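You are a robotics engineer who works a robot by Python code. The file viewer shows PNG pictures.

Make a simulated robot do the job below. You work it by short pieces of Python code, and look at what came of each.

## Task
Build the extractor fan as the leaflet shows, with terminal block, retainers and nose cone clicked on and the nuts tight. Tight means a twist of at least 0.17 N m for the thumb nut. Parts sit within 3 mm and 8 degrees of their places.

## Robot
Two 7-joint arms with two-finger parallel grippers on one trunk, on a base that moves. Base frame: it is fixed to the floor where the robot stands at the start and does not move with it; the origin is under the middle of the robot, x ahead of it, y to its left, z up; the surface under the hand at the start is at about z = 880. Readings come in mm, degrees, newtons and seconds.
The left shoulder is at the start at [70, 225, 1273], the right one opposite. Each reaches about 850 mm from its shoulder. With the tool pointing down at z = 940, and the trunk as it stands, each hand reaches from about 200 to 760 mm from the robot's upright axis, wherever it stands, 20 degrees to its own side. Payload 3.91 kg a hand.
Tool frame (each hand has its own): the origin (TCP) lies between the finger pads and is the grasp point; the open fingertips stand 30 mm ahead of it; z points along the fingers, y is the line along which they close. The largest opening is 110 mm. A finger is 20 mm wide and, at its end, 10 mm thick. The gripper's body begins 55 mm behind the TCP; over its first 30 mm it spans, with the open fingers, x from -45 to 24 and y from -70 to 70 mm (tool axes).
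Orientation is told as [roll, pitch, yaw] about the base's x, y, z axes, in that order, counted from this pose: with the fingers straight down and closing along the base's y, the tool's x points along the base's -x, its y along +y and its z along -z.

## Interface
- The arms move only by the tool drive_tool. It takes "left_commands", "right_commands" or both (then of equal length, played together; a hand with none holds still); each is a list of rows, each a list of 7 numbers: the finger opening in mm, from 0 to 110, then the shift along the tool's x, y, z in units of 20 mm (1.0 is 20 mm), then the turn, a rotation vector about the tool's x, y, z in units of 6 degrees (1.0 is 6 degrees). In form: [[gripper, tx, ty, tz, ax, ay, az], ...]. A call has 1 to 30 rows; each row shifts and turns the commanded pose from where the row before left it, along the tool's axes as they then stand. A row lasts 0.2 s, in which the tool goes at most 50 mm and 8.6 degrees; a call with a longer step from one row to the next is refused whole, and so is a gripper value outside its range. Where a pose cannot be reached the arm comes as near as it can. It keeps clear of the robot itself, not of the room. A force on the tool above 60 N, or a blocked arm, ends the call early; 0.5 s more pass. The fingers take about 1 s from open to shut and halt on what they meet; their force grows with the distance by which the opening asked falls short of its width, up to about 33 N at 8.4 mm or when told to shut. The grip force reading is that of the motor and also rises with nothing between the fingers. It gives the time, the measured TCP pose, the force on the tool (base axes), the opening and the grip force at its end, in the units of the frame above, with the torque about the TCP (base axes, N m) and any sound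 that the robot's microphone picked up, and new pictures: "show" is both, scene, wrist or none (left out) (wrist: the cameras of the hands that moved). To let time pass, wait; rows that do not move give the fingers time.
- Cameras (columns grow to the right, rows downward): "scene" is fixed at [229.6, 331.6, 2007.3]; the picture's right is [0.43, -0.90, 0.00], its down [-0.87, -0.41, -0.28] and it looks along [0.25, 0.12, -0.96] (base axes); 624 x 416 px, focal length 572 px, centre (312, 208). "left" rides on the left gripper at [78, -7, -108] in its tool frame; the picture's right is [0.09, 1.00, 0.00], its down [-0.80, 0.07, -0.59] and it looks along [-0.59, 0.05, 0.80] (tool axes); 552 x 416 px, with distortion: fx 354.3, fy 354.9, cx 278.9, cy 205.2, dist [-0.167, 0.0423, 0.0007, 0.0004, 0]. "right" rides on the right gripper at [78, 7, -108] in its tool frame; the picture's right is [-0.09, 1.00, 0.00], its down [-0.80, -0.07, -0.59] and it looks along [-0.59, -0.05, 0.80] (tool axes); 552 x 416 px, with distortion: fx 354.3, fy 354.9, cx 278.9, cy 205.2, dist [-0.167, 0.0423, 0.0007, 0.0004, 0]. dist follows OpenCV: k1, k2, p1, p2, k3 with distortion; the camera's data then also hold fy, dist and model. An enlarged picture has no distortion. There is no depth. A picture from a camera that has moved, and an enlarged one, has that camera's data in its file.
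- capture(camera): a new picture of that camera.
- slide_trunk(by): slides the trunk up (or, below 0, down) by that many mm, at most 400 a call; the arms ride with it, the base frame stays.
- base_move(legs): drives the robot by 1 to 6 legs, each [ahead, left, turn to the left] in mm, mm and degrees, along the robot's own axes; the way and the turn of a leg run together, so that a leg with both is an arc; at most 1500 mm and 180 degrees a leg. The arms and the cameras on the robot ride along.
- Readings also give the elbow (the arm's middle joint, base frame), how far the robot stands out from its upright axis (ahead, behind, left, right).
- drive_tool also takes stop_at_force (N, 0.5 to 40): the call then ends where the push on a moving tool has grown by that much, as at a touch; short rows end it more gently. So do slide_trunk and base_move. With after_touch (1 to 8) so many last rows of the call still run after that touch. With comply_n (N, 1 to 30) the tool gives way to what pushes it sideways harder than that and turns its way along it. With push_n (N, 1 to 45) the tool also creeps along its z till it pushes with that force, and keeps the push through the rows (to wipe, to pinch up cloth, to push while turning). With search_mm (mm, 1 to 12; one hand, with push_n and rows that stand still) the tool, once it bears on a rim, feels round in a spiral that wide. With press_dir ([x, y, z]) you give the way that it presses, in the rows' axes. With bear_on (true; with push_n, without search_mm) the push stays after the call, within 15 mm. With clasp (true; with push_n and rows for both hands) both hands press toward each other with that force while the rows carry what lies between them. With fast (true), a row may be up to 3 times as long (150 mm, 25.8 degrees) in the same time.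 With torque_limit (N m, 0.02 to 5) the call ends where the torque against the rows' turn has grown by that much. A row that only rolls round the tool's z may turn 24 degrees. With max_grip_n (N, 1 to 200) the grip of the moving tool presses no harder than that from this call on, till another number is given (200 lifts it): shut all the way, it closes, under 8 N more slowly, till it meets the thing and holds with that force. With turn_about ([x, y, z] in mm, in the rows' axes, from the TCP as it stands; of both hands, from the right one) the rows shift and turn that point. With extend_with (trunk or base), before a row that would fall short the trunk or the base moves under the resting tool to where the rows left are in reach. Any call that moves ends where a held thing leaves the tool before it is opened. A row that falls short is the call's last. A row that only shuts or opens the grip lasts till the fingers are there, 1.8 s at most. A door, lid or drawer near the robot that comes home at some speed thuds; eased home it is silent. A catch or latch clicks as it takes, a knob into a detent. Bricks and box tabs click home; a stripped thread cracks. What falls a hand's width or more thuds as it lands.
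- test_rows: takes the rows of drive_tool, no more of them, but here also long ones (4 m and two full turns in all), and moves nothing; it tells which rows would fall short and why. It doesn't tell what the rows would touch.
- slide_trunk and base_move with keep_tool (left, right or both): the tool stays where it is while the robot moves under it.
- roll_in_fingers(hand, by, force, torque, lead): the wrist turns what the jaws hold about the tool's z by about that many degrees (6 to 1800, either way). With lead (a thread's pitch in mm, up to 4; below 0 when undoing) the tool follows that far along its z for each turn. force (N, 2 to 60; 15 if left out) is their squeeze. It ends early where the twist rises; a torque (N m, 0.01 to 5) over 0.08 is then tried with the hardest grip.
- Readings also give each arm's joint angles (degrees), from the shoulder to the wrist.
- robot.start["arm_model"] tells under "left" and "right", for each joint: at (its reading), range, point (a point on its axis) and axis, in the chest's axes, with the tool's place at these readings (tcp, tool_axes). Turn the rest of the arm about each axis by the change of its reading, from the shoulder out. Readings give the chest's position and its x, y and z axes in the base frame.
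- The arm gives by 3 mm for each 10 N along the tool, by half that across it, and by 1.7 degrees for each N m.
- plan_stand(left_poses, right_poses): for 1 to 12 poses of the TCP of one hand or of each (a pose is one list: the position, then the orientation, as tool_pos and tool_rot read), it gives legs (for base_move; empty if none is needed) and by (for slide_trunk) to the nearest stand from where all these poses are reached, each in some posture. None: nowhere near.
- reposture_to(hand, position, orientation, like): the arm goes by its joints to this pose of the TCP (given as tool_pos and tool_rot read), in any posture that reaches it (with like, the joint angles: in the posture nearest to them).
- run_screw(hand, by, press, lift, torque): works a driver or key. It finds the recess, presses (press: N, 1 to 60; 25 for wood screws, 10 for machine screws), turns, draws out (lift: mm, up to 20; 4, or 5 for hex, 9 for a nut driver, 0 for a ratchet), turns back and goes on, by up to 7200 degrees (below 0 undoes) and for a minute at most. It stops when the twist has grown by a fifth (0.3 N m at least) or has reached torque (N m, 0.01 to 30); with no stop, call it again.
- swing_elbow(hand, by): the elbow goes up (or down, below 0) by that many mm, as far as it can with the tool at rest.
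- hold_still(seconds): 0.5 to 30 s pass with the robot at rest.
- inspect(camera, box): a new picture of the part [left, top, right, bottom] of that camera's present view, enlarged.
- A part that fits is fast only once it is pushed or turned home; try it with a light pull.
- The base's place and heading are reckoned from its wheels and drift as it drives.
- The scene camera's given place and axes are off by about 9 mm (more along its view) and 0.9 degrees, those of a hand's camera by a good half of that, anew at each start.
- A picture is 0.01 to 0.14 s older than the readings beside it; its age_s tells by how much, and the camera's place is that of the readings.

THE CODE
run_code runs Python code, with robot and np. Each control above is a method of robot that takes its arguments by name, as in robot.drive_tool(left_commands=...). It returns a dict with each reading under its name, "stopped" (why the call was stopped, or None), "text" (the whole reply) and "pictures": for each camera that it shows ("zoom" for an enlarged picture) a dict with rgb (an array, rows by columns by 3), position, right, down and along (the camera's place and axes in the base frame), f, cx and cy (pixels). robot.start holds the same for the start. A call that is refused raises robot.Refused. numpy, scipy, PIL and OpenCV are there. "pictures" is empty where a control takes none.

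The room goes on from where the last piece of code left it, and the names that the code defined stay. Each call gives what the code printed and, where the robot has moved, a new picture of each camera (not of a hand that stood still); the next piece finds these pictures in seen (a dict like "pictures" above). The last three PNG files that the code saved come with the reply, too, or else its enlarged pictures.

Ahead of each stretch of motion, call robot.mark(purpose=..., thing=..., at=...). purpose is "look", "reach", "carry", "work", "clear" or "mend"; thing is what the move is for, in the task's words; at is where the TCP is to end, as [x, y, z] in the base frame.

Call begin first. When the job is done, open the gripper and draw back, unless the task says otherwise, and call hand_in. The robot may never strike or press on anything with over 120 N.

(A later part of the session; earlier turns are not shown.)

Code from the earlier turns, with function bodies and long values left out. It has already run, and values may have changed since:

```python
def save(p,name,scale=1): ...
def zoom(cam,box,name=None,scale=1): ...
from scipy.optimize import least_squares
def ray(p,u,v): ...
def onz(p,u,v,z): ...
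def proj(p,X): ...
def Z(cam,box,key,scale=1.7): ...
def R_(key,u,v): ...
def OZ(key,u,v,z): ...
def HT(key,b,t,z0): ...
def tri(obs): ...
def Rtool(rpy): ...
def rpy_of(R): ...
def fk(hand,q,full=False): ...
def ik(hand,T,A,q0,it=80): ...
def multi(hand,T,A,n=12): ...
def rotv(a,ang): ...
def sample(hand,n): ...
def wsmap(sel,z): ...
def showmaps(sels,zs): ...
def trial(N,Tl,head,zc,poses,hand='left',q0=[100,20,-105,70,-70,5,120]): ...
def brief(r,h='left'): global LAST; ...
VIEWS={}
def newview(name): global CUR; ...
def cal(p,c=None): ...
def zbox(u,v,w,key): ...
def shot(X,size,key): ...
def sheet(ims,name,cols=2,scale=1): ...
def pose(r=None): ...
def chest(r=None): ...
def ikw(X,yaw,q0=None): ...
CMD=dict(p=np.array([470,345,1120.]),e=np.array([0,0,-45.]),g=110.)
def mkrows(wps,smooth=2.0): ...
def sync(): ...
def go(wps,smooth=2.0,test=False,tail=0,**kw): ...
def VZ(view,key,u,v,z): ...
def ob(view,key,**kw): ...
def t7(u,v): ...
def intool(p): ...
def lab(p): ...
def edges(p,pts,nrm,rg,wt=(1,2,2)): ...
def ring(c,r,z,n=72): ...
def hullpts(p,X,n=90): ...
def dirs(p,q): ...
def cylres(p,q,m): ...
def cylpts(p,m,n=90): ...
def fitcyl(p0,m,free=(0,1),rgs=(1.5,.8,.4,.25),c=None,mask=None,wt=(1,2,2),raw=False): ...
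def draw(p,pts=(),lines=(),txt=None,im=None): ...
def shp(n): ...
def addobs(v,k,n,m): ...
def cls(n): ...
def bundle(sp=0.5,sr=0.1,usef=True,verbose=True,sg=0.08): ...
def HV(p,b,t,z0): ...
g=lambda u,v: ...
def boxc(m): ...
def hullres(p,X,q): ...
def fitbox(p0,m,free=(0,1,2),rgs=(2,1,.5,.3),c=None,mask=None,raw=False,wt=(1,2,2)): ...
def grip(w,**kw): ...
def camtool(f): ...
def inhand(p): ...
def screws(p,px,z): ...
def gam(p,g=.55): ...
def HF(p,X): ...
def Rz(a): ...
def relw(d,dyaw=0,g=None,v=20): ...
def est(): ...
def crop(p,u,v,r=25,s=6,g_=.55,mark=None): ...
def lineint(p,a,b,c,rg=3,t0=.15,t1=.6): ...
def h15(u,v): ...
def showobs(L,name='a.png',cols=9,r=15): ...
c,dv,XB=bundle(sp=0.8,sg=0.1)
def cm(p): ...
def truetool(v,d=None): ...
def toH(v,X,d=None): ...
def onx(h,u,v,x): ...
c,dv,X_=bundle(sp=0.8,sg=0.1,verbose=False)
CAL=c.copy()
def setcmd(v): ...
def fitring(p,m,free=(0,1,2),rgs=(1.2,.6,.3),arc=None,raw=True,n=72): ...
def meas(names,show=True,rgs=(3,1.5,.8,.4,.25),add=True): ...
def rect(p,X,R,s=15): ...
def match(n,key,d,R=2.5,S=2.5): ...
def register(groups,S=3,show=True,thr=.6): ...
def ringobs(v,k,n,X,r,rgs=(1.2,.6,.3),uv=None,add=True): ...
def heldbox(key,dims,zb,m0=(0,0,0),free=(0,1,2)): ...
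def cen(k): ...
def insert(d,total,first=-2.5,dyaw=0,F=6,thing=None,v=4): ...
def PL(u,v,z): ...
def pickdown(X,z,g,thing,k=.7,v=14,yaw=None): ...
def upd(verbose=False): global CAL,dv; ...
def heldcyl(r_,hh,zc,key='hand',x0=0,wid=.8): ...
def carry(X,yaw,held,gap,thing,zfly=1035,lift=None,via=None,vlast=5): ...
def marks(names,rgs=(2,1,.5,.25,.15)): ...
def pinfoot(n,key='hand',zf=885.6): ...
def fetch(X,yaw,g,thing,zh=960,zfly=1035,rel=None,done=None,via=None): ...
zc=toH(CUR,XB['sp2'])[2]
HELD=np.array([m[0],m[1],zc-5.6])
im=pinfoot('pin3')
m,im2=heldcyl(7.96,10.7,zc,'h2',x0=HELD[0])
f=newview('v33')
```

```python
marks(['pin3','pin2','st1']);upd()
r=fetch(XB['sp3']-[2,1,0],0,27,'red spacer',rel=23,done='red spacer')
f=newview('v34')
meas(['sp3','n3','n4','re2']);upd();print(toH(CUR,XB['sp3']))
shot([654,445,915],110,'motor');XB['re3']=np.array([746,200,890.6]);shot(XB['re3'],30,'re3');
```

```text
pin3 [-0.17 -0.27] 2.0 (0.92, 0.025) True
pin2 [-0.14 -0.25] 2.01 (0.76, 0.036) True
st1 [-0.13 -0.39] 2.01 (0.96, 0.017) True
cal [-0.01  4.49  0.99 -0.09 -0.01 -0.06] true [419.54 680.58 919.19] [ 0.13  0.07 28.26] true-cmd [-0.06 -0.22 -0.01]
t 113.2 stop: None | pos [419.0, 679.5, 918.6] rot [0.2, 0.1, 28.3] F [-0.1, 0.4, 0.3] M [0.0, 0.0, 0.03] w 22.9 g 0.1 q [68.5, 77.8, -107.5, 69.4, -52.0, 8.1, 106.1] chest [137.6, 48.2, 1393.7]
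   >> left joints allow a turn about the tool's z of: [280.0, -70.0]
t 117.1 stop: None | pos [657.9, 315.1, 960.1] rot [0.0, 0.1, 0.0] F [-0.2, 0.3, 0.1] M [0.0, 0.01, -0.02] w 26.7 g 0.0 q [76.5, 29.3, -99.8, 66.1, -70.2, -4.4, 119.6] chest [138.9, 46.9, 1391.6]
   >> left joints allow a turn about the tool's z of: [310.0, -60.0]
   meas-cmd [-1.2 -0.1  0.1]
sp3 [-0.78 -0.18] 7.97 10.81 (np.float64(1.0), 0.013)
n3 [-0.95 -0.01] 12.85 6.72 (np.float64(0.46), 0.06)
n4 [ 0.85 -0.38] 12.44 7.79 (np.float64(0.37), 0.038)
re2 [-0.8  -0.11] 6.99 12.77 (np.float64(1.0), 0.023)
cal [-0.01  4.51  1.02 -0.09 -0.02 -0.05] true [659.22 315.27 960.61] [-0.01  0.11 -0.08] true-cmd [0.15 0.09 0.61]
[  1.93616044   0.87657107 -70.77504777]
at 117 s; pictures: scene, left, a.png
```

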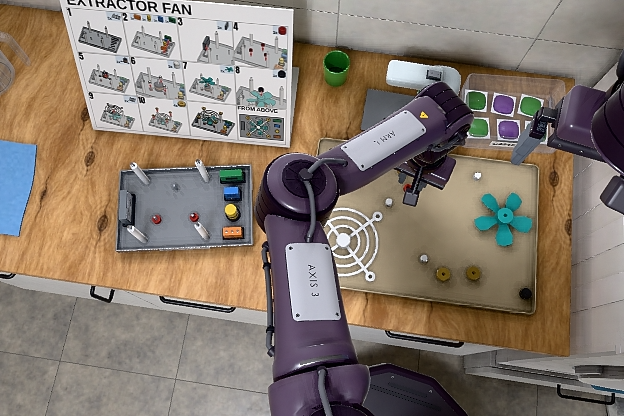

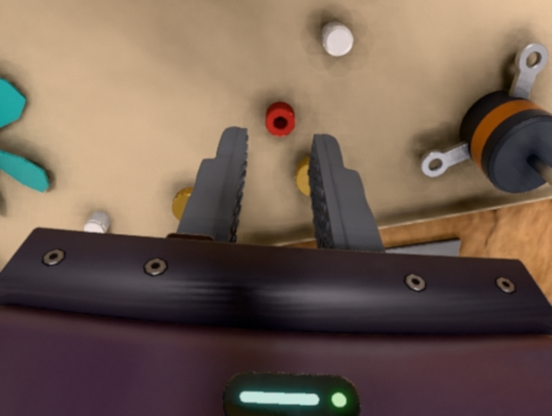

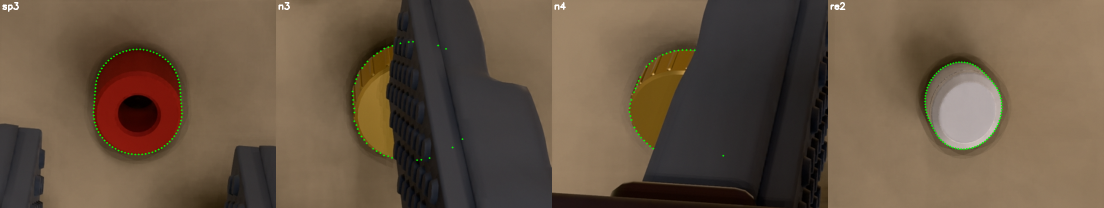

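```python
pickdown(XB['sp3'],917.5,26,'red spacer',k=.85);r=grip(0)
f=newview('v35');meas(['re2'],show=False);upd()
zc=toH(CUR,XB['sp3'])[2];print(toH(CUR,XB['sp3']));zbox(280,143,90,'hand')
m,im=heldcyl(7.96,10.7,zc);HELD=np.array([m[0],m[1],zc-5.6])
assert 13.5<LAST['left_grip_width']<15.5 and abs(m[0])<4
for n,X in dict(mA=[610,442,893],mB=[668.7,410,893],mC=[671,483,893]).items(): shot(X,30,n)
r=carry(XB['pin1'],-61.9,HELD,4,'red spacer',lift=985)
XB['st3']=np.array([445.9,807.0,991.2])
f=newview('v36');ims=marks(['pin2','pin3','st3']);upd()
zbox(280,128,110,'hand');im=pinfoot('pin1');zbox(280,143,90,'h2');m,im2=heldcyl(7.96,10.7,zc,'h2',x0=HELD[0])
print(toH(CUR,XB['pin1'])-HELD);sheet([im,im2],'a.png',2)
```

```text
t 118.5 stop: None | pos [661.2, 317.7, 917.0] rot [0.0, 0.1, 0.0] F [-0.5, 0.4, -0.4] M [-0.01, -0.01, -0.01] w 26.7 g 0.0 q [72.2, 25.8, -101.0, 58.4, -65.5, -4.2, 115.9] chest [138.8, 47.0, 1391.6]
   >> left joints allow a turn about the tool's z of: [310.0, -70.0]
   meas-cmd [0.3 1.6 0. ]
t 119.3 stop: None | pos [659.9, 316.2, 916.9] rot [-0.1, 0.1, 0.0] F [-0.5, -0.5, 0.0] M [0.01, 0.01, -0.01] w 14.6 g 32.8 q [72.1, 25.8, -101.0, 58.5, -65.5, -4.2, 115.8] chest [138.8, 47.1, 1391.6]
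   >> left joints allow a turn about the tool's z of: [310.0, -70.0]
re2 [-0.61 -0.35] 6.93 12.68 (np.float64(1.0), 0.023)
cal [-0.01  4.54  1.06 -0.09 -0.02 -0.05] true [661.99 317.83 915.94] [-0.13  0.15  0.02] true-cmd [ 1.1   1.78 -1.05]
[ -0.92783896  -1.68380754 -26.13081882]
held [ -1.06  -0.07   7.96 -31.48 -20.78] (np.float64(0.48), 0.014) by size [ -1.09  -0.07 -26.07]
t 123.9 stop: None | pos [458.5, 745.4, 947.2] rot [0.0, 0.0, -61.9] F [1.1, 0.3, -0.6] M [0.01, -0.02, 0.02] w 14.6 g 32.6 q [74.9, 65.7, -115.1, 44.1, -56.2, 21.9, 7.2] chest [138.2, 49.5, 1393.4]
   >> left joints allow a turn about the tool's z of: [190.0, -190.0]
   meas-cmd [0.2 2.3 0.8]
pin2 [-0.4   0.16] 2.01 (0.67, 0.046) True
pin3 [-0.37  1.06] 1.95 (0.81, 0.062) True
st3 [-0.79  0.48] 1.98 (1.0, 0.023) True
cal [ 0.02  4.46  1.02 -0.11 -0.03 -0.06] true [459.19 745.26 947.44] [ 2.000e-02 -1.200e-01 -6.204e+01] true-cmd [0.88 2.17 1.08]
foot [  0.89  -1.5    3.   -61.84 -36.84] (np.float64(0.28), 0.05) model [  0.27  -1.99 -61.84]
held [ -1.09  -0.06   7.96 -31.48 -20.78] (np.float64(0.48), 0.03) by size [ -0.9   -0.04 -26.48]
[ 1.38162396 -1.91070717 -5.12312741]
at 124 s; pictures: scene, left, a.png
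```

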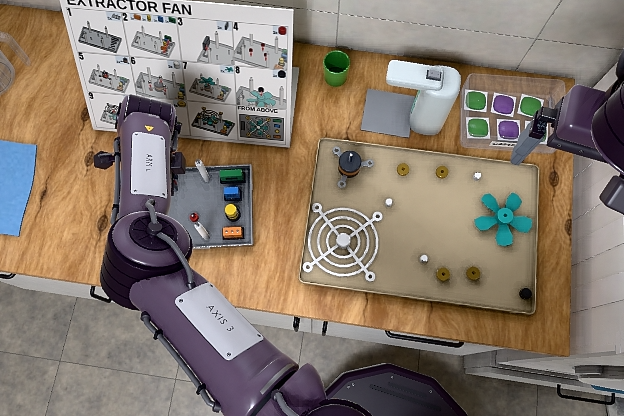

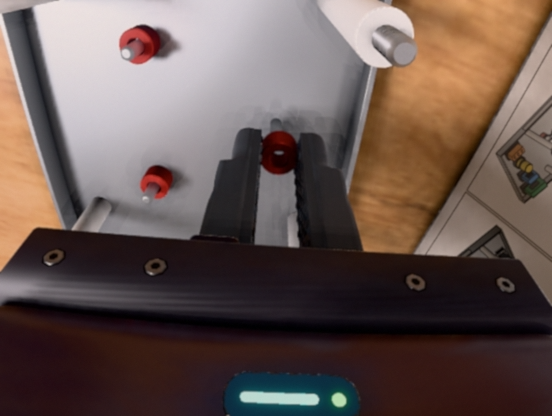

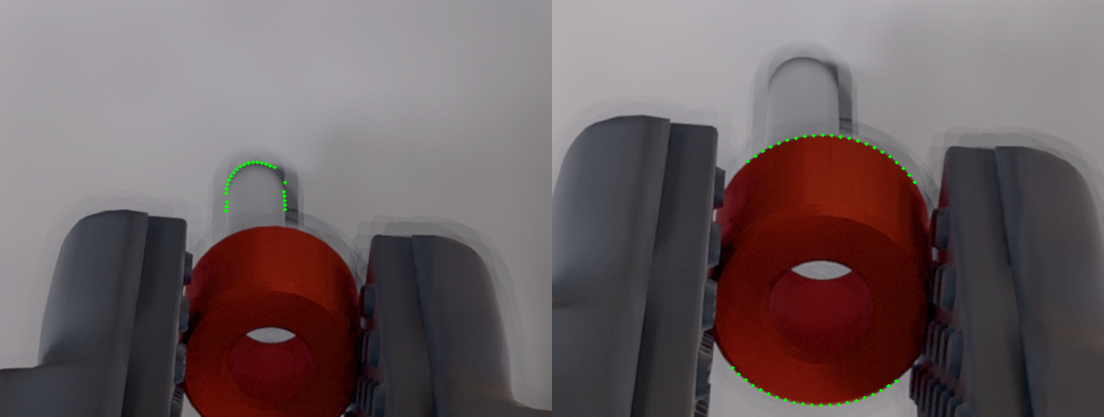

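```python
r=insert([1.65,-1.6],-32.5,first=-2.5,thing='red spacer',F=5,v=4.5)
f=newview('v37');print(camtool(f))
sheet([gam(zbox(280,143,110,'h2'),.7),VIEWS['v34']['z']['motor']],'b.png',2,1)
```

```text
t 126.4 stop: stopped in row 10 (left hand): the force on the tool changed by as much as was asked; the commanded pose now lies on the row's line, as far along as the tool got | pos [457.6, 743.0, 918.2] rot [-0.1, 0.0, -61.9] F [-0.4, 1.0, 0.3] M [0.02, 0.02, 0.0] w 14.6 g 33.2 q [69.3, 62.1, -114.4, 39.6, -52.3, 24.3, 8.7] chest [138.0, 49.8, 1393.4]
   >> left joints allow a turn about the tool's z of: [200.0, -200.0]
   >> stopped in row 10 (left hand): the force on the tool changed by as much as was asked; the commanded pose now lies on the row's line, as far along as the tool got
(array([458.59080332, 743.12298673, 918.44219216]), array([-7.79073191e-02, -3.36104943e-02, -6.20408006e+01]))
at 126 s; pictures: scene, left, b.png
```

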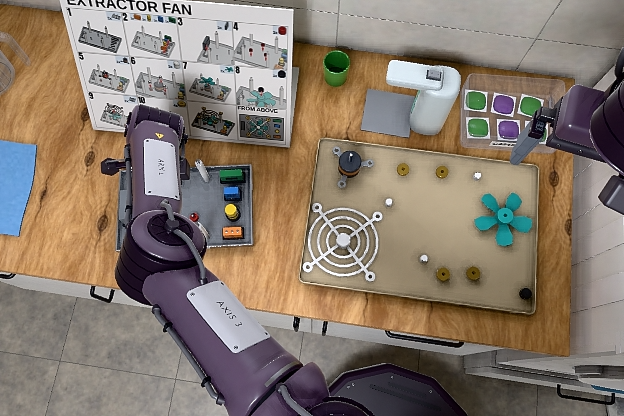

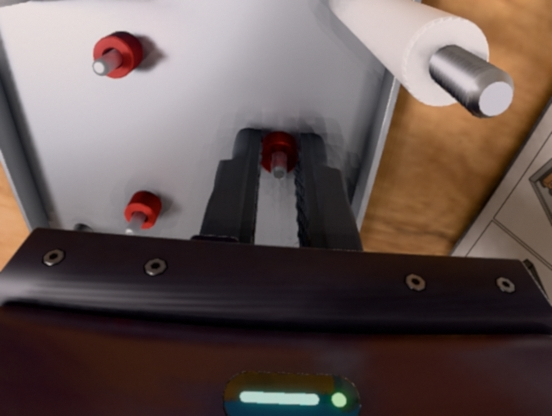

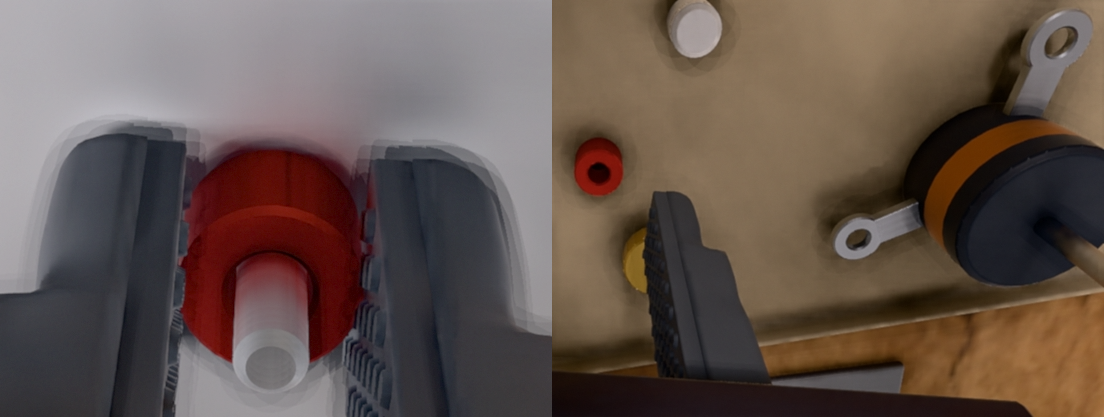

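```python
marks(['pin1','pin2','st3']);upd()
def cv_(v,k): 
    p=VIEWS[v]['z'][k];q=cal(p,CAL+dv[v]);q['_lab']=lab(p);return q
a,b_,c_=cv_('v1','motor'),cv_('v34','motor'),cv_('v0','motor')
for n,o in dict(mA=[(a,t7(1252,914)),(b_,(507,41)),(c_,(421,124))],mB=[(a,t7(1247,1128)),(b_,(305,237)),(c_,(306,265))],mC=[(a,t7(1465,985)),(c_,(509,294))],mS=[(a,t7(1413,1108)),(c_,(388,324))]).items():
    X,e=tri([ray(p,*uv) for p,uv in o]);print(n,X.round(1),e);XB[n]=X
ims=[]
for p in(a,b_,c_):
    m,q,st=fitcyl(p,[650,444.5,22,884.2,925],free=(0,1,2,4),raw=True,rgs=(3,1.5,.8,.4));print(m.round(2),st);ims.append(draw(p,q))
sheet(ims,'a.png',3,.8)
```

```text
pin1 [0.25 0.26] 1.99 (1.0, 0.004) True
pin2 [-0.48  0.6 ] 1.99 (0.64, 0.042) True
st3 [-0.14  1.03] 2.03 (1.0, 0.012) True
cal [ 0.03  4.47  1.06 -0.11 -0.03 -0.06] true [458.82 742.46 917.77] [-1.600e-01 -3.000e-02 -6.198e+01] true-cmd [ 1.22 -0.54 -0.43]
mA [609.8 441.8 895.5] [0.47, 0.36, 0.41]
mB [676.8 408.5 895.4] [1.58, 0.61, 1.06]
mC [670.7 482.2 898.4] [0.11, 0.11]
mS [653.1 443.9 955.8] [0.04, 0.04]
[653.79 444.04  22.97 884.2  920.61] (np.float64(0.68), 0.066)
[653.22 444.17  22.69 884.2  921.85] (np.float64(0.42), 0.084)
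[653.81 443.77  22.91 884.2  920.44] (np.float64(0.7), 0.071)
at 126 s; pictures: a.png
```

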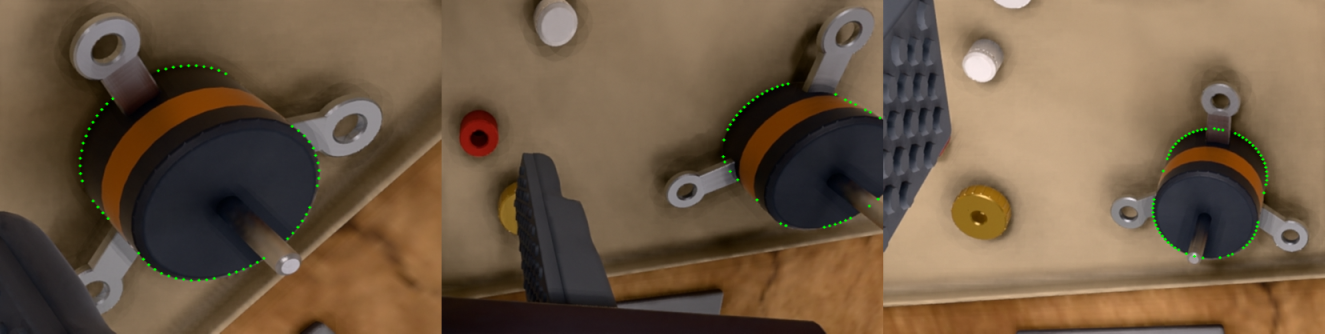

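```python
r=fetch([653.6,444],-57,58,'motor',zh=975,rel=23,done='red spacer')
f=newview('v38')
meas(['n3','n4','re2','gB','gD'],show=False);upd()
XB['mB']=np.array([677.2,407.7,895.5]);XB['mC']=np.array([673.3,482.6,895.5]);XB['mA']=np.array([610.4,441.7,895.5])
o=[shot(XB[n],28,n) for n in('mA','mC')]+[shot([653.6,444,925],80,'motor')]
sheet([gam(i,.75) for i in o],'a.png',3,1)
```

```text
t 128.0 stop: None | pos [457.6, 742.7, 919.4] rot [-0.1, 0.0, -61.9] F [-0.5, 0.1, 0.2] M [0.0, 0.04, 0.04] w 22.5 g 0.1 q [69.4, 62.5, -114.3, 40.1, -52.4, 24.0, 8.7] chest [138.2, 49.4, 1393.4]
   >> left joints allow a turn about the tool's z of: [200.0, -200.0]
t 132.3 stop: None | pos [652.1, 442.5, 975.8] rot [-0.1, 0.0, -57.2] F [-0.9, -0.3, 0.2] M [0.01, 0.02, 0.0] w 57.7 g 0.1 q [80.5, 40.0, -104.7, 62.1, -68.2, 2.9, 49.0] chest [138.4, 48.5, 1392.9]
   >> left joints allow a turn about the tool's z of: [240.0, -130.0]
   meas-cmd [-1.5 -1.5  0.8]
n3 [-0.65 -0.82] 12.55 7.28 (np.float64(0.5), 0.049)
n4 [ 0.63 -0.3 ] 12.14 7.68 (np.float64(0.24), 0.06)
re2 [-0.8  -1.12] 7.07 12.79 (np.float64(0.48), 0.018)
gB [-0.76 -0.05] 9.95 2.75 (np.float64(0.91), 0.033)
gD out of view
cal [ 0.02  4.47  1.07 -0.11 -0.02 -0.06] true [653.38 442.17 976.73] [ -0.17   0.12 -57.12] true-cmd [-0.22 -1.83  1.73]
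at 132 s; pictures: scene, left, a.png
```

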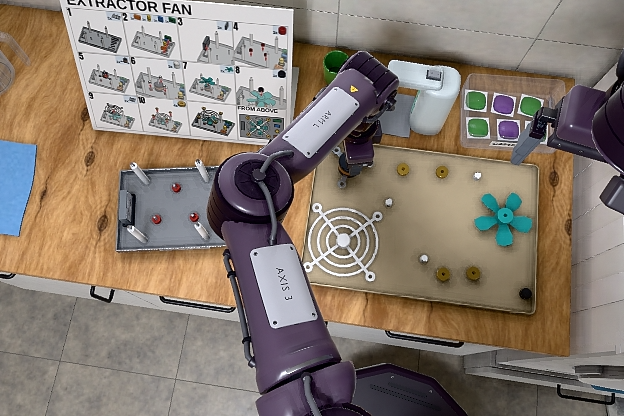

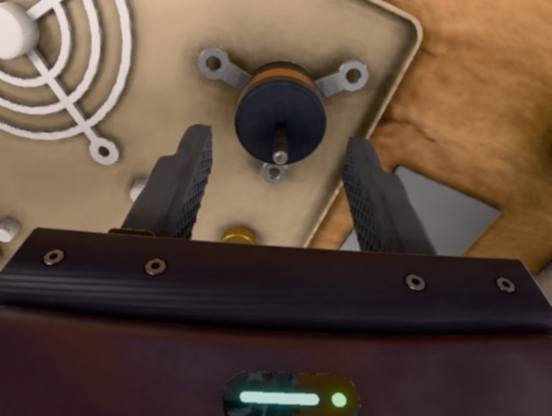

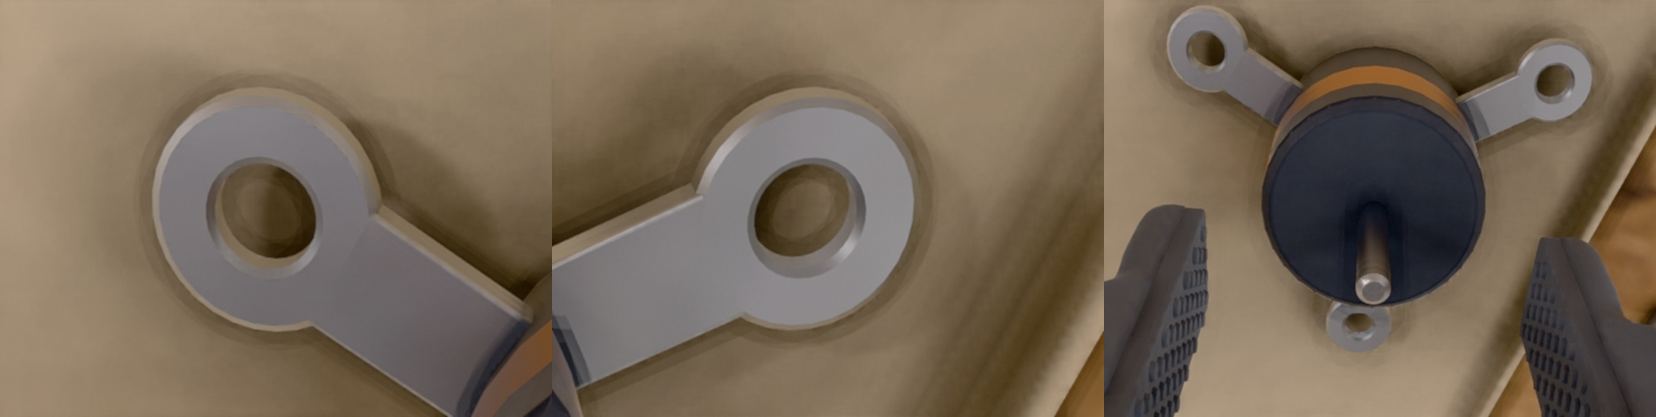

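```python
ims=[ringobs(CUR,'mA','mA',XB['mA'],4.1,(.3,.15),(264,218),add=False),ringobs(CUR,'mC','mC',XB['mC'],4.1,(.3,.15),(255,218),add=False)]
zbox(274,172,70,'mB');zbox(280,157,70,'mS')
ims+=[ringobs(CUR,'mB','mB',XB['mB'],4.1,(.6,.3,.15),proj(cv_(CUR,'mB'),onz(cv_(CUR,'motor'),255,324,895.5)),add=False),ringobs(CUR,'mS','mS',[653,444,955.8],2,(.4,.2,.12),proj(cv_(CUR,'mS'),onz(cv_(CUR,'motor'),269,290,955.8)),add=False)]
sheet(ims,'b.png',4,.6)
pickdown([653.6,444],934,56,'motor',k=.85);r=grip(0)
f=newview('v39');meas(['gB','n3','re2'],show=False);upd()
```

```text
v38 mA [610.1  440.91   3.8  895.5 ] (0.99, 0.02)
v38 mC [673.4  481.83   4.21 895.5 ] (0.67, 0.05)
v38 mB [677.02 406.86   3.81 895.5 ] (0.94, 0.024)
v38 mS [653.23 443.35   1.99 955.8 ] (0.96, 0.018)
t 134.2 stop: None | pos [652.7, 444.2, 933.1] rot [0.1, 0.0, -57.2] F [-0.4, 0.7, 0.5] M [0.03, 0.01, 0.02] w 55.5 g 0.1 q [75.6, 36.9, -105.3, 55.8, -63.4, 3.2, 46.7] chest [138.2, 48.6, 1392.9]
   >> left joints allow a turn about the tool's z of: [240.0, -140.0]
   meas-cmd [-1.1 -1.4  0.6]
t 135.6 stop: None | pos [652.7, 444.2, 933.1] rot [0.0, -0.1, -57.3] F [0.7, -1.2, 1.3] M [0.0, -0.06, -0.01] w 44.8 g 33.0 q [75.6, 36.9, -105.3, 55.8, -63.4, 3.4, 46.5] chest [138.4, 48.2, 1392.9]
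   >> left joints allow a turn about the tool's z of: [240.0, -140.0]
gB [-1.02  0.75] 9.86 2.81 (np.float64(0.89), 0.02)
n3 [ 1.29 -0.79] 12.79 6.64 (np.float64(0.32), 0.064)
re2 [-1.33 -0.18] 6.97 12.43 (np.float64(0.54), 0.037)
cal [ 0.02  4.47  1.09 -0.11 -0.02 -0.06] true [652.99 443.54 932.83] [-3.000e-02 -1.700e-01 -5.729e+01] true-cmd [-0.8  -2.02  0.3 ]
at 136 s; pictures: scene, left, b.png
```

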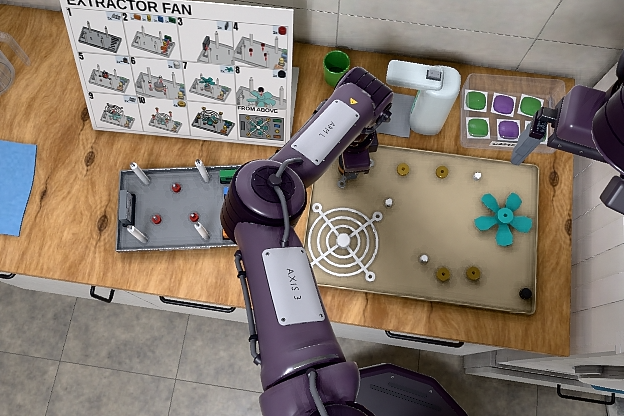

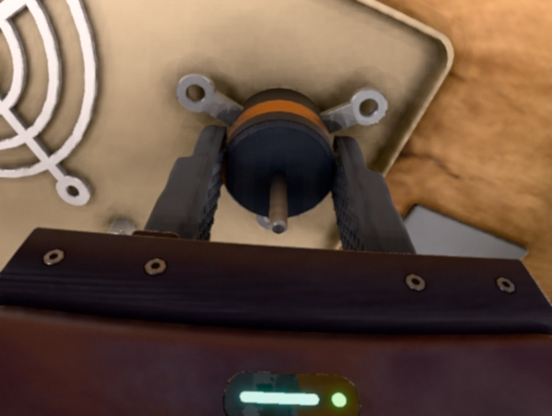

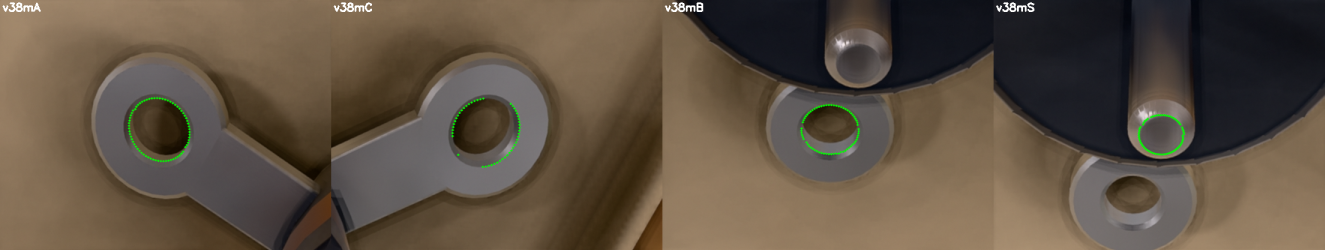

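```python
def lugs(z=-36,show=True):
    out=[];ims=[]
    for k,uv in dict(lA=(194,93),lC=(368,105)).items():
        h=inhand(zbox(*uv,70,k));X=onz(inhand(VIEWS[CUR]['full']),*uv,z);best=None
        for dx in(-.6,0,.6):
            for dy in(-.6,0,.6):
                m,q,st=fitring(h,[X[0]+dx,X[1]+dy,3.8,z],free=(0,1),rgs=(.4,.2,.12))
                if best is None or st[0]-2*st[1]>best[0]: best=(st[0]-2*st[1],m)
        m,q,st=fitring(h,best[1],rgs=(.15,.12));print(k,m.round(2),st);out.append([m[0],m[1],z]);ims.append(draw(h,q,im=gam(h,.75)))
    out=np.array(out);out=h['position']+(out-h['position'])*74.4/np.linalg.norm(out[0]-out[1])
    d=out[1]-out[0];yaw=np.degrees(np.arctan2(-d[0],d[1]));c=out.mean(0)+Rz(yaw)@[21.48,0,0]
    print('lugs',out.round(2).tolist(),'centre',c.round(2),'yaw',round(yaw,2));return c,yaw,ims
c,ly,ims=lugs()
h=inhand(zbox(278,222,70,'mS'));X=onz(inhand(f),279,227,23);m,q,st=fitring(h,[X[0],X[1],2,23],rgs=(.6,.3,.15));print(m.round(2),st)
sheet(ims+[draw(h,q)],'b.png',3,.7)
MC=np.mean([XB['pin%d'%i] for i in(1,2,3)],0);d=XB['pin1']-XB['pin2'];pyaw=np.degrees(np.arctan2(d[1],d[0]))-90;print(MC,pyaw)
```

```text
lA [-21.29 -37.23   3.76 -36.  ] (1.0, 0.016)
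lC [-22.55  36.13   3.68 -36.  ] (0.54, 0.021)
lugs [[-20.56, -37.66, -38.05], [-21.83, 36.73, -38.05]] centre [  0.28  -0.1  -38.05] yaw 0.98
[ 0.19 -0.09  1.98 23.  ] (0.97, 0.013)
[419.78672417 723.69412204 910.67113012] -91.80230372798684
at 136 s; pictures: b.png
```

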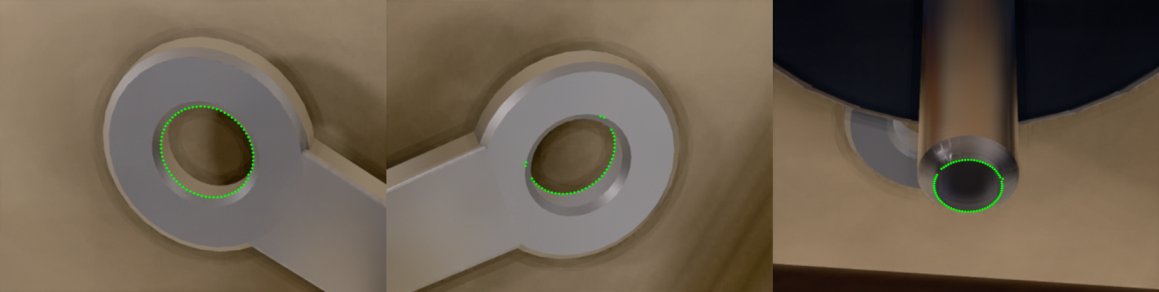

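```python
def holeres(p,q,m):
    x,y,r,zb,zt=m;D=dirs(p,q);o=p['position']
    return np.max([np.linalg.norm(o[:2]+D[:,:2]*((z-o[2])/D[:,2:])-[x,y],axis=1) for z in(zb,zt)],0)-r
def fithole(p,m,free=(0,1),rgs=(.8,.4,.2,.12)):
    m=np.array(m,float);free=list(free);k=p['f']/((np.r_[m[:2],m[4]]-p['position'])@p['along'])
    for rg in rgs:
        U=np.vstack([proj(p,ring(m,m[2],m[3])),proj(p,ring(m,m[2],m[4]))]);U=U[holeres(p,U,m)<1e-3];cu=U.mean(0)
        U=U[np.argsort(np.arctan2(*(U-cu).T))];tn=np.roll(U,-1,0)-np.roll(U,1,0);nr=tn[:,::-1]*[1,-1]/np.linalg.norm(tn,axis=1)[:,None]
        q,ok=edges(p,U,nr,max(2,rg*k),wt=(1,3,3));q=q[ok]
        def F(x):
            mm=m.copy();mm[free]=x;return np.r_[holeres(p,q,mm),(x-m[free])*.05]
        m[free]=least_squares(F,m[free],loss='cauchy',f_scale=rg/4).x
    e=holeres(p,q,m);inl=np.abs(e)<.1
    return m,q[inl],(round(float(inl.sum()/len(U)),2),round(float(np.sqrt((e[inl]**2).mean())),3))
def lugs(init,z=-36.7,th=2.0,sp=74.4,rad=3.76,keys=('lA','lC'),fwd=21.48,free=(0,1)):
    out=[];ims=[]
    for k,X in zip(keys,init):
        u,v=proj(inhand(VIEWS[CUR]['full']),[X[0],X[1],z]);h=inhand(zbox(u,v,70,k))
        m,q,st=fithole(h,[X[0],X[1],rad,z-th/2,z+th/2],free=free);print(k,m.round(2),st);out.append([m[0],m[1],(m[3]+m[4])/2]);ims.append(draw(h,q,im=gam(h,.75)))
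    out=np.array(out);out[1]=h['position']+(out[1]-h['position'])*(out[0,2]-h['position'][2])/(out[1,2]-h['position'][2])
    out=h['position']+(out-h['position'])*sp/np.linalg.norm(out[0]-out[1])
    d=out[1]-out[0];yaw=np.degrees(np.arctan2(-d[0],d[1]));c=out.mean(0)+Rz(yaw)@[fwd,0,0]
    print('lugs',out.round(2).tolist(),'centre',c.round(2),'yaw',round(yaw,2));return c,yaw,out,ims
c,ly,LG,ims=lugs([(-21.3,-37.3),(-21.8,37)],free=(0,1,3));sheet(ims,'b.png',2,.7)
```

```text
lA [-21.38 -37.16   3.76 -38.53 -35.7 ] (0.98, 0.006)
lC [-21.7   36.85   3.76 -38.53 -35.7 ] (1.0, 0.006)
lugs [[-21.1, -37.32, -37.89], [-21.43, 37.08, -37.89]] centre [ 2.100e-01 -3.000e-02 -3.789e+01] yaw 0.25
at 136 s; pictures: b.png
```

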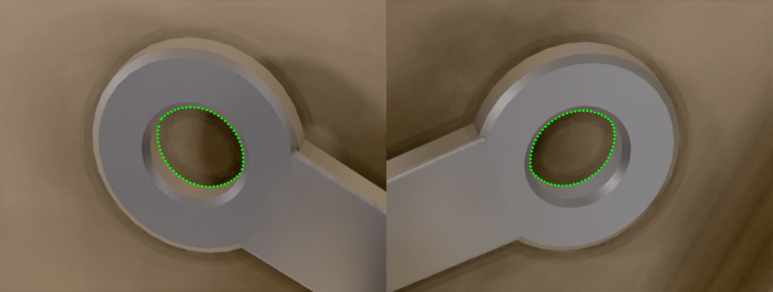

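```python
HELD=np.array([.2,-.05,-39.8])
r=carry(MC,-92.05,HELD,4.5,'motor',zfly=1055,lift=990)
f=newview('v40');ims=marks(['st3','st4','pin1','pin2'])
upd()
o=[zbox(194,88,80,'lA'),zbox(368,100,80,'lC')];sheet([gam(i,.75) for i in o],'a.png',2,1.3)
print(toH(CUR,[XB['pin%d'%i] for i in(1,2,3)]).round(2))
```

```text
t 140.4 stop: None | pos [419.0, 723.2, 957.2] rot [-0.2, 0.1, -92.1] F [-0.3, 0.1, -2.9] M [-0.01, 0.0, 0.01] w 44.8 g 32.6 q [78.8, 77.6, -115.1, 62.2, -56.2, 13.5, -20.0] chest [137.1, 50.5, 1394.9]
   >> left joints allow a turn about the tool's z of: [160.0, -200.0]
   meas-cmd [-0.8 -0.7  2.2]
st3 not in view
st4 not in view
pin1 [ 1.43 -1.26] 1.99 (0.6, 0.062) False
pin2 [-2.89 -1.24] 2.12 (0.4, 0.042) False
no marks
cal [ 0.02  4.47  1.09 -0.11 -0.02 -0.06] true [420.15 724.25 956.09] [-8.000e-02  7.000e-02 -9.199e+01] true-cmd [0.31 0.36 1.12]
[[-21.01  36.89 -45.4 ]
 [-20.76 -37.56 -45.43]
 [ 43.66  -0.19 -45.42]]
at 140 s; pictures: scene, left, a.png
```

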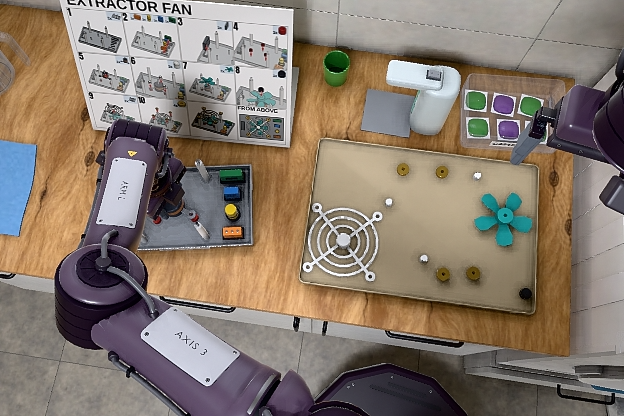

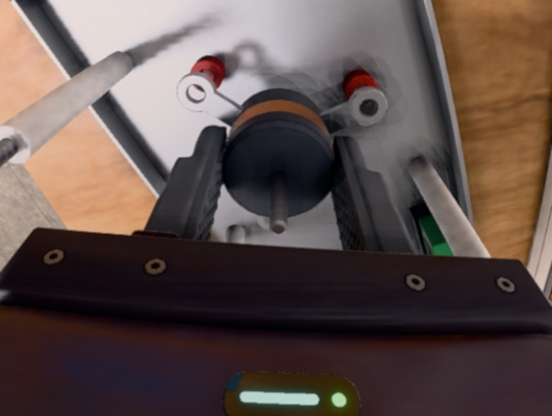

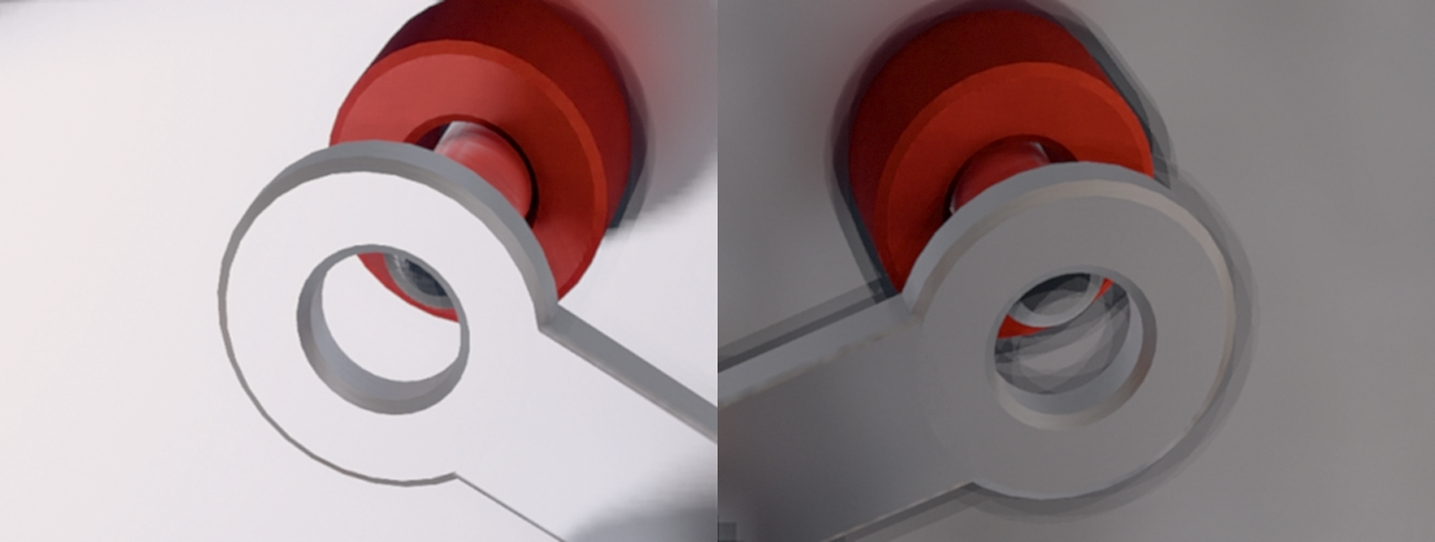

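```python
V=VIEWS[CUR]['z'];ims=[];PT=[]
for k,n,Lg in(('lA','pin2',LG[0]),('lC','pin1',LG[1])):
    h=inhand(V[k]);X=toH(CUR,XB[n]);hm=[Lg[0],Lg[1],3.76,Lg[2]-1.4,Lg[2]+1.4];best=None
    for dx in np.arange(-1.5,1.6,.5):
        for dy in np.arange(-1.5,1.6,.5):
            try: m,q,st=fitring(h,[X[0]+dx,X[1]+dy,3,X[2]-1],free=(0,1),rgs=(.3,.15),arc=lambda D,U:holeres(h,U,hm)<-.25)
            except Exception: continue
            if best is None or len(q)*(1-5*st[1])>best[0]: best=(len(q)*(1-5*st[1]),m,q,st)
    _,m,q,st=best;print(k,m.round(2),st);PT.append([m[0],m[1],X[2]-1])
    ims.append(draw(h,q,[proj(h,ring(m,2,X[2])),proj(h,ring(hm,3.76,hm[3])),proj(h,ring(hm,3.76,hm[4]))],im=gam(h,.75)))
PT=np.array(PT);PT=h['position']+(PT-h['position'])*74.4/np.linalg.norm(PT[0]-PT[1]);print(PT.round(2),(PT-LG).round(2))
sheet(ims,'a.png',2,1.3)
```

```text
lA [-21.84 -36.36   3.   -46.43] (0.24, 0.008)
lC [-22.77  35.09   3.   -46.4 ] (0.0, nan)
[[-19.72 -37.59 -52.85]
 [-20.69  36.8  -52.83]] [[  1.38  -0.27 -14.96]
 [  0.74  -0.28 -14.93]]
at 140 s; pictures: a.png
```

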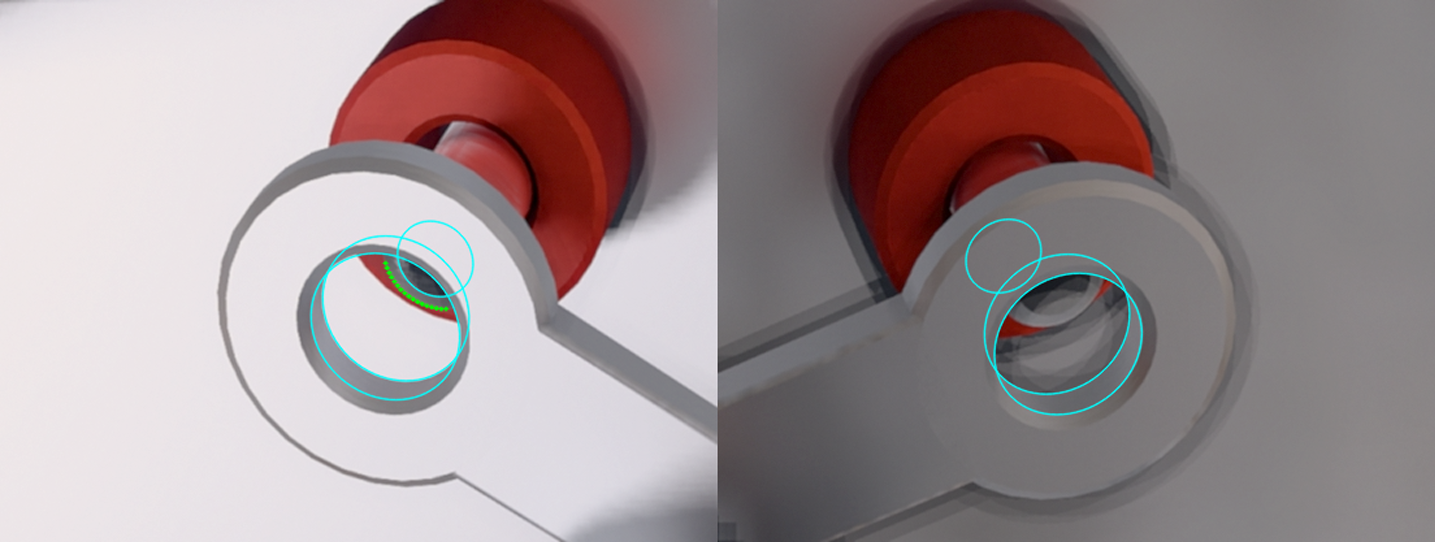

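```python
ims=[];PT=[]
for k,n,Lg in(('lA','pin2',LG[0]),('lC','pin1',LG[1])):
    h=inhand(V[k]);X=toH(CUR,XB[n]);hm=[Lg[0],Lg[1],3.76,Lg[2]-1.4,Lg[2]+1.4];best=None
    for dx in np.arange(-1.5,1.6,.5):
        for dy in np.arange(-1.5,1.6,.5):
            try: m,q,st=fitring(h,[X[0]+dx,X[1]+dy,3,X[2]-1],free=(0,1),rgs=(.3,.15),arc=lambda D,U:holeres(h,U,hm)<-.25)
            except Exception: continue
            if len(q)>5 and(best is None or len(q)*(1-12*st[1])>best[0]): best=(len(q)*(1-12*st[1]),m,q,st)
    _,m,q,st=best;print(k,m.round(2),st);PT.append([m[0],m[1],X[2]-1])
    ims.append(draw(h,q,[proj(h,ring(m,2,X[2]))],im=gam(h,.75)))
PT=np.array(PT);PT=h['position']+(PT-h['position'])*74.4/np.linalg.norm(PT[0]-PT[1]);print(PT.round(2),(PT-LG).round(2))
sheet([i[120:320,150:400] for i in ims],'a.png',2,2)
```

```text
lA [-21.84 -36.36   3.   -46.43] (0.24, 0.008)
lC [-21.76  38.06   3.   -46.4 ] (0.33, 0.012)
[[-21.86 -36.35 -46.4 ]
 [-21.77  38.05 -46.37]] [[-0.75  0.97 -8.5 ]
 [-0.34  0.97 -8.48]]
at 140 s; pictures: a.png
```

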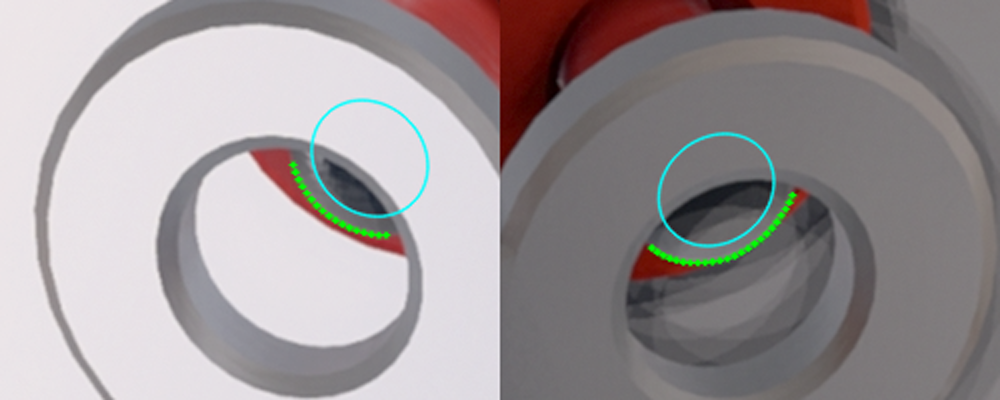

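```python
r=insert([-.55,.85],-22,first=-3,dyaw=-.3,thing='motor',F=6,v=3.5)
f=newview('v41');print(camtool(f))
o=[zbox(194,100,90,'lA'),zbox(368,112,90,'lC')];sheet([gam(i,.75) for i in o],'a.png',2,.9)
```

```text
t 142.8 stop: stopped in row 9 (left hand): the force on the tool changed by as much as was asked; the commanded pose now lies on the row's line, as far along as the tool got | pos [419.3, 724.9, 937.8] rot [-0.2, 0.0, -92.3] F [-1.0, 0.2, -1.2] M [0.02, -0.05, 0.01] w 44.8 g 32.9 q [75.3, 75.2, -115.3, 59.5, -52.9, 15.2, -19.3] chest [136.9, 50.3, 1394.8]
   >> left joints allow a turn about the tool's z of: [160.0, -200.0]
   >> stopped in row 9 (left hand): the force on the tool changed by as much as was asked; the commanded pose now lies on the row's line, as far along as the tool got
(array([419.85132991, 724.40841035, 938.363644  ]), array([-2.02207525e-01,  6.15904173e-03, -9.23375158e+01]))
at 143 s; pictures: scene, left, a.png
```

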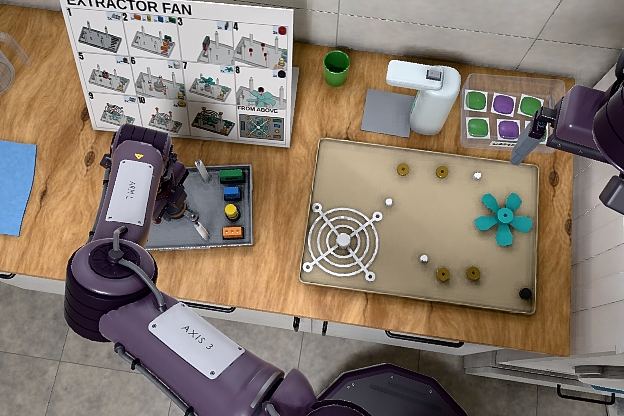

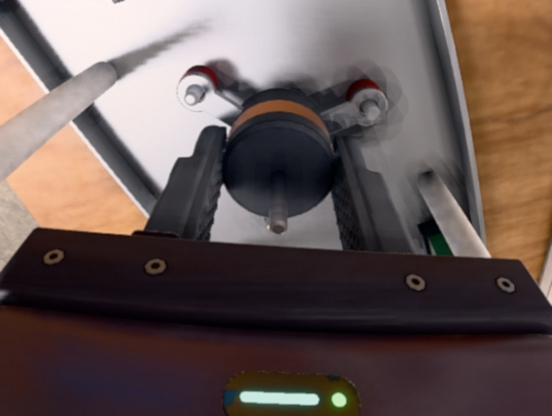

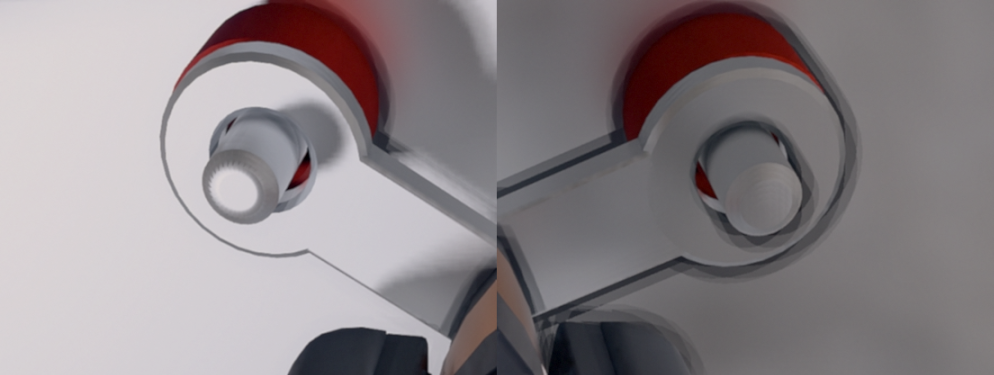

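```python
marks(['pin1','pin2']);upd()
r=fetch(XB['re1'],-32,26,'retainer',rel=54,done='motor')
f=newview('v42')
meas(['re1','n1','n2','re2','gA','gB'],show=False);upd();print(toH(CUR,XB['re1']))
sheet([gam(VIEWS[CUR]['z']['re1'],.8)],'a.png',1,1)
```

```text
pin1 [0.04 0.89] 2.0 (0.9, 0.031) True
pin2 [-0.75  0.82] 2.04 (0.71, 0.059) True
cal [ 0.03  4.47  1.12 -0.11 -0.02 -0.06] true [420.19 723.2  937.16] [-1.800e-01 -1.000e-02 -9.236e+01] true-cmd [ 0.89 -1.7  -0.64]
t 143.5 stop: None | pos [420.2, 722.7, 938.4] rot [-0.2, -0.1, -92.3] F [1.6, 0.1, -0.1] M [-0.02, -0.04, 0.0] w 53.6 g 0.1 q [75.4, 75.2, -115.3, 59.5, -53.0, 15.3, -19.4] chest [136.9, 50.0, 1395.2]
   >> left joints allow a turn about the tool's z of: [160.0, -200.0]
t 147.8 stop: None | pos [536.3, 233.2, 962.3] rot [0.2, 0.2, -31.9] F [0.1, -0.2, -0.4] M [0.01, 0.0, 0.03] w 27.0 g 0.1 q [75.0, 34.8, -103.3, 98.0, -70.0, -15.4, 112.6] chest [138.1, 46.6, 1396.2]
   >> left joints allow a turn about the tool's z of: [300.0, -60.0]
   meas-cmd [-2.5  2.   2.3]
re1 [ 0.25 -0.02] 6.95 12.74 (np.float64(1.0), 0.012)
n1 [0.36 0.16] 12.46 7.56 (np.float64(0.78), 0.053)
n2 [0.25 0.45] 12.45 7.54 (np.float64(0.91), 0.058)
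re2 [-0.36 -0.62] 6.95 12.79 (np.float64(1.0), 0.032)
gA out of view
gB [-0.98 -1.43] 9.84 2.76 (np.float64(0.92), 0.031)
cal [ 0.04  4.46  1.11 -0.11 -0.03 -0.05] true [537.56 232.88 961.48] [  0.08   0.31 -31.98] true-cmd [-1.26  1.7   1.48]
[  2.33845077  -0.83822409 -70.85585582]
at 148 s; pictures: scene, left, a.png
```

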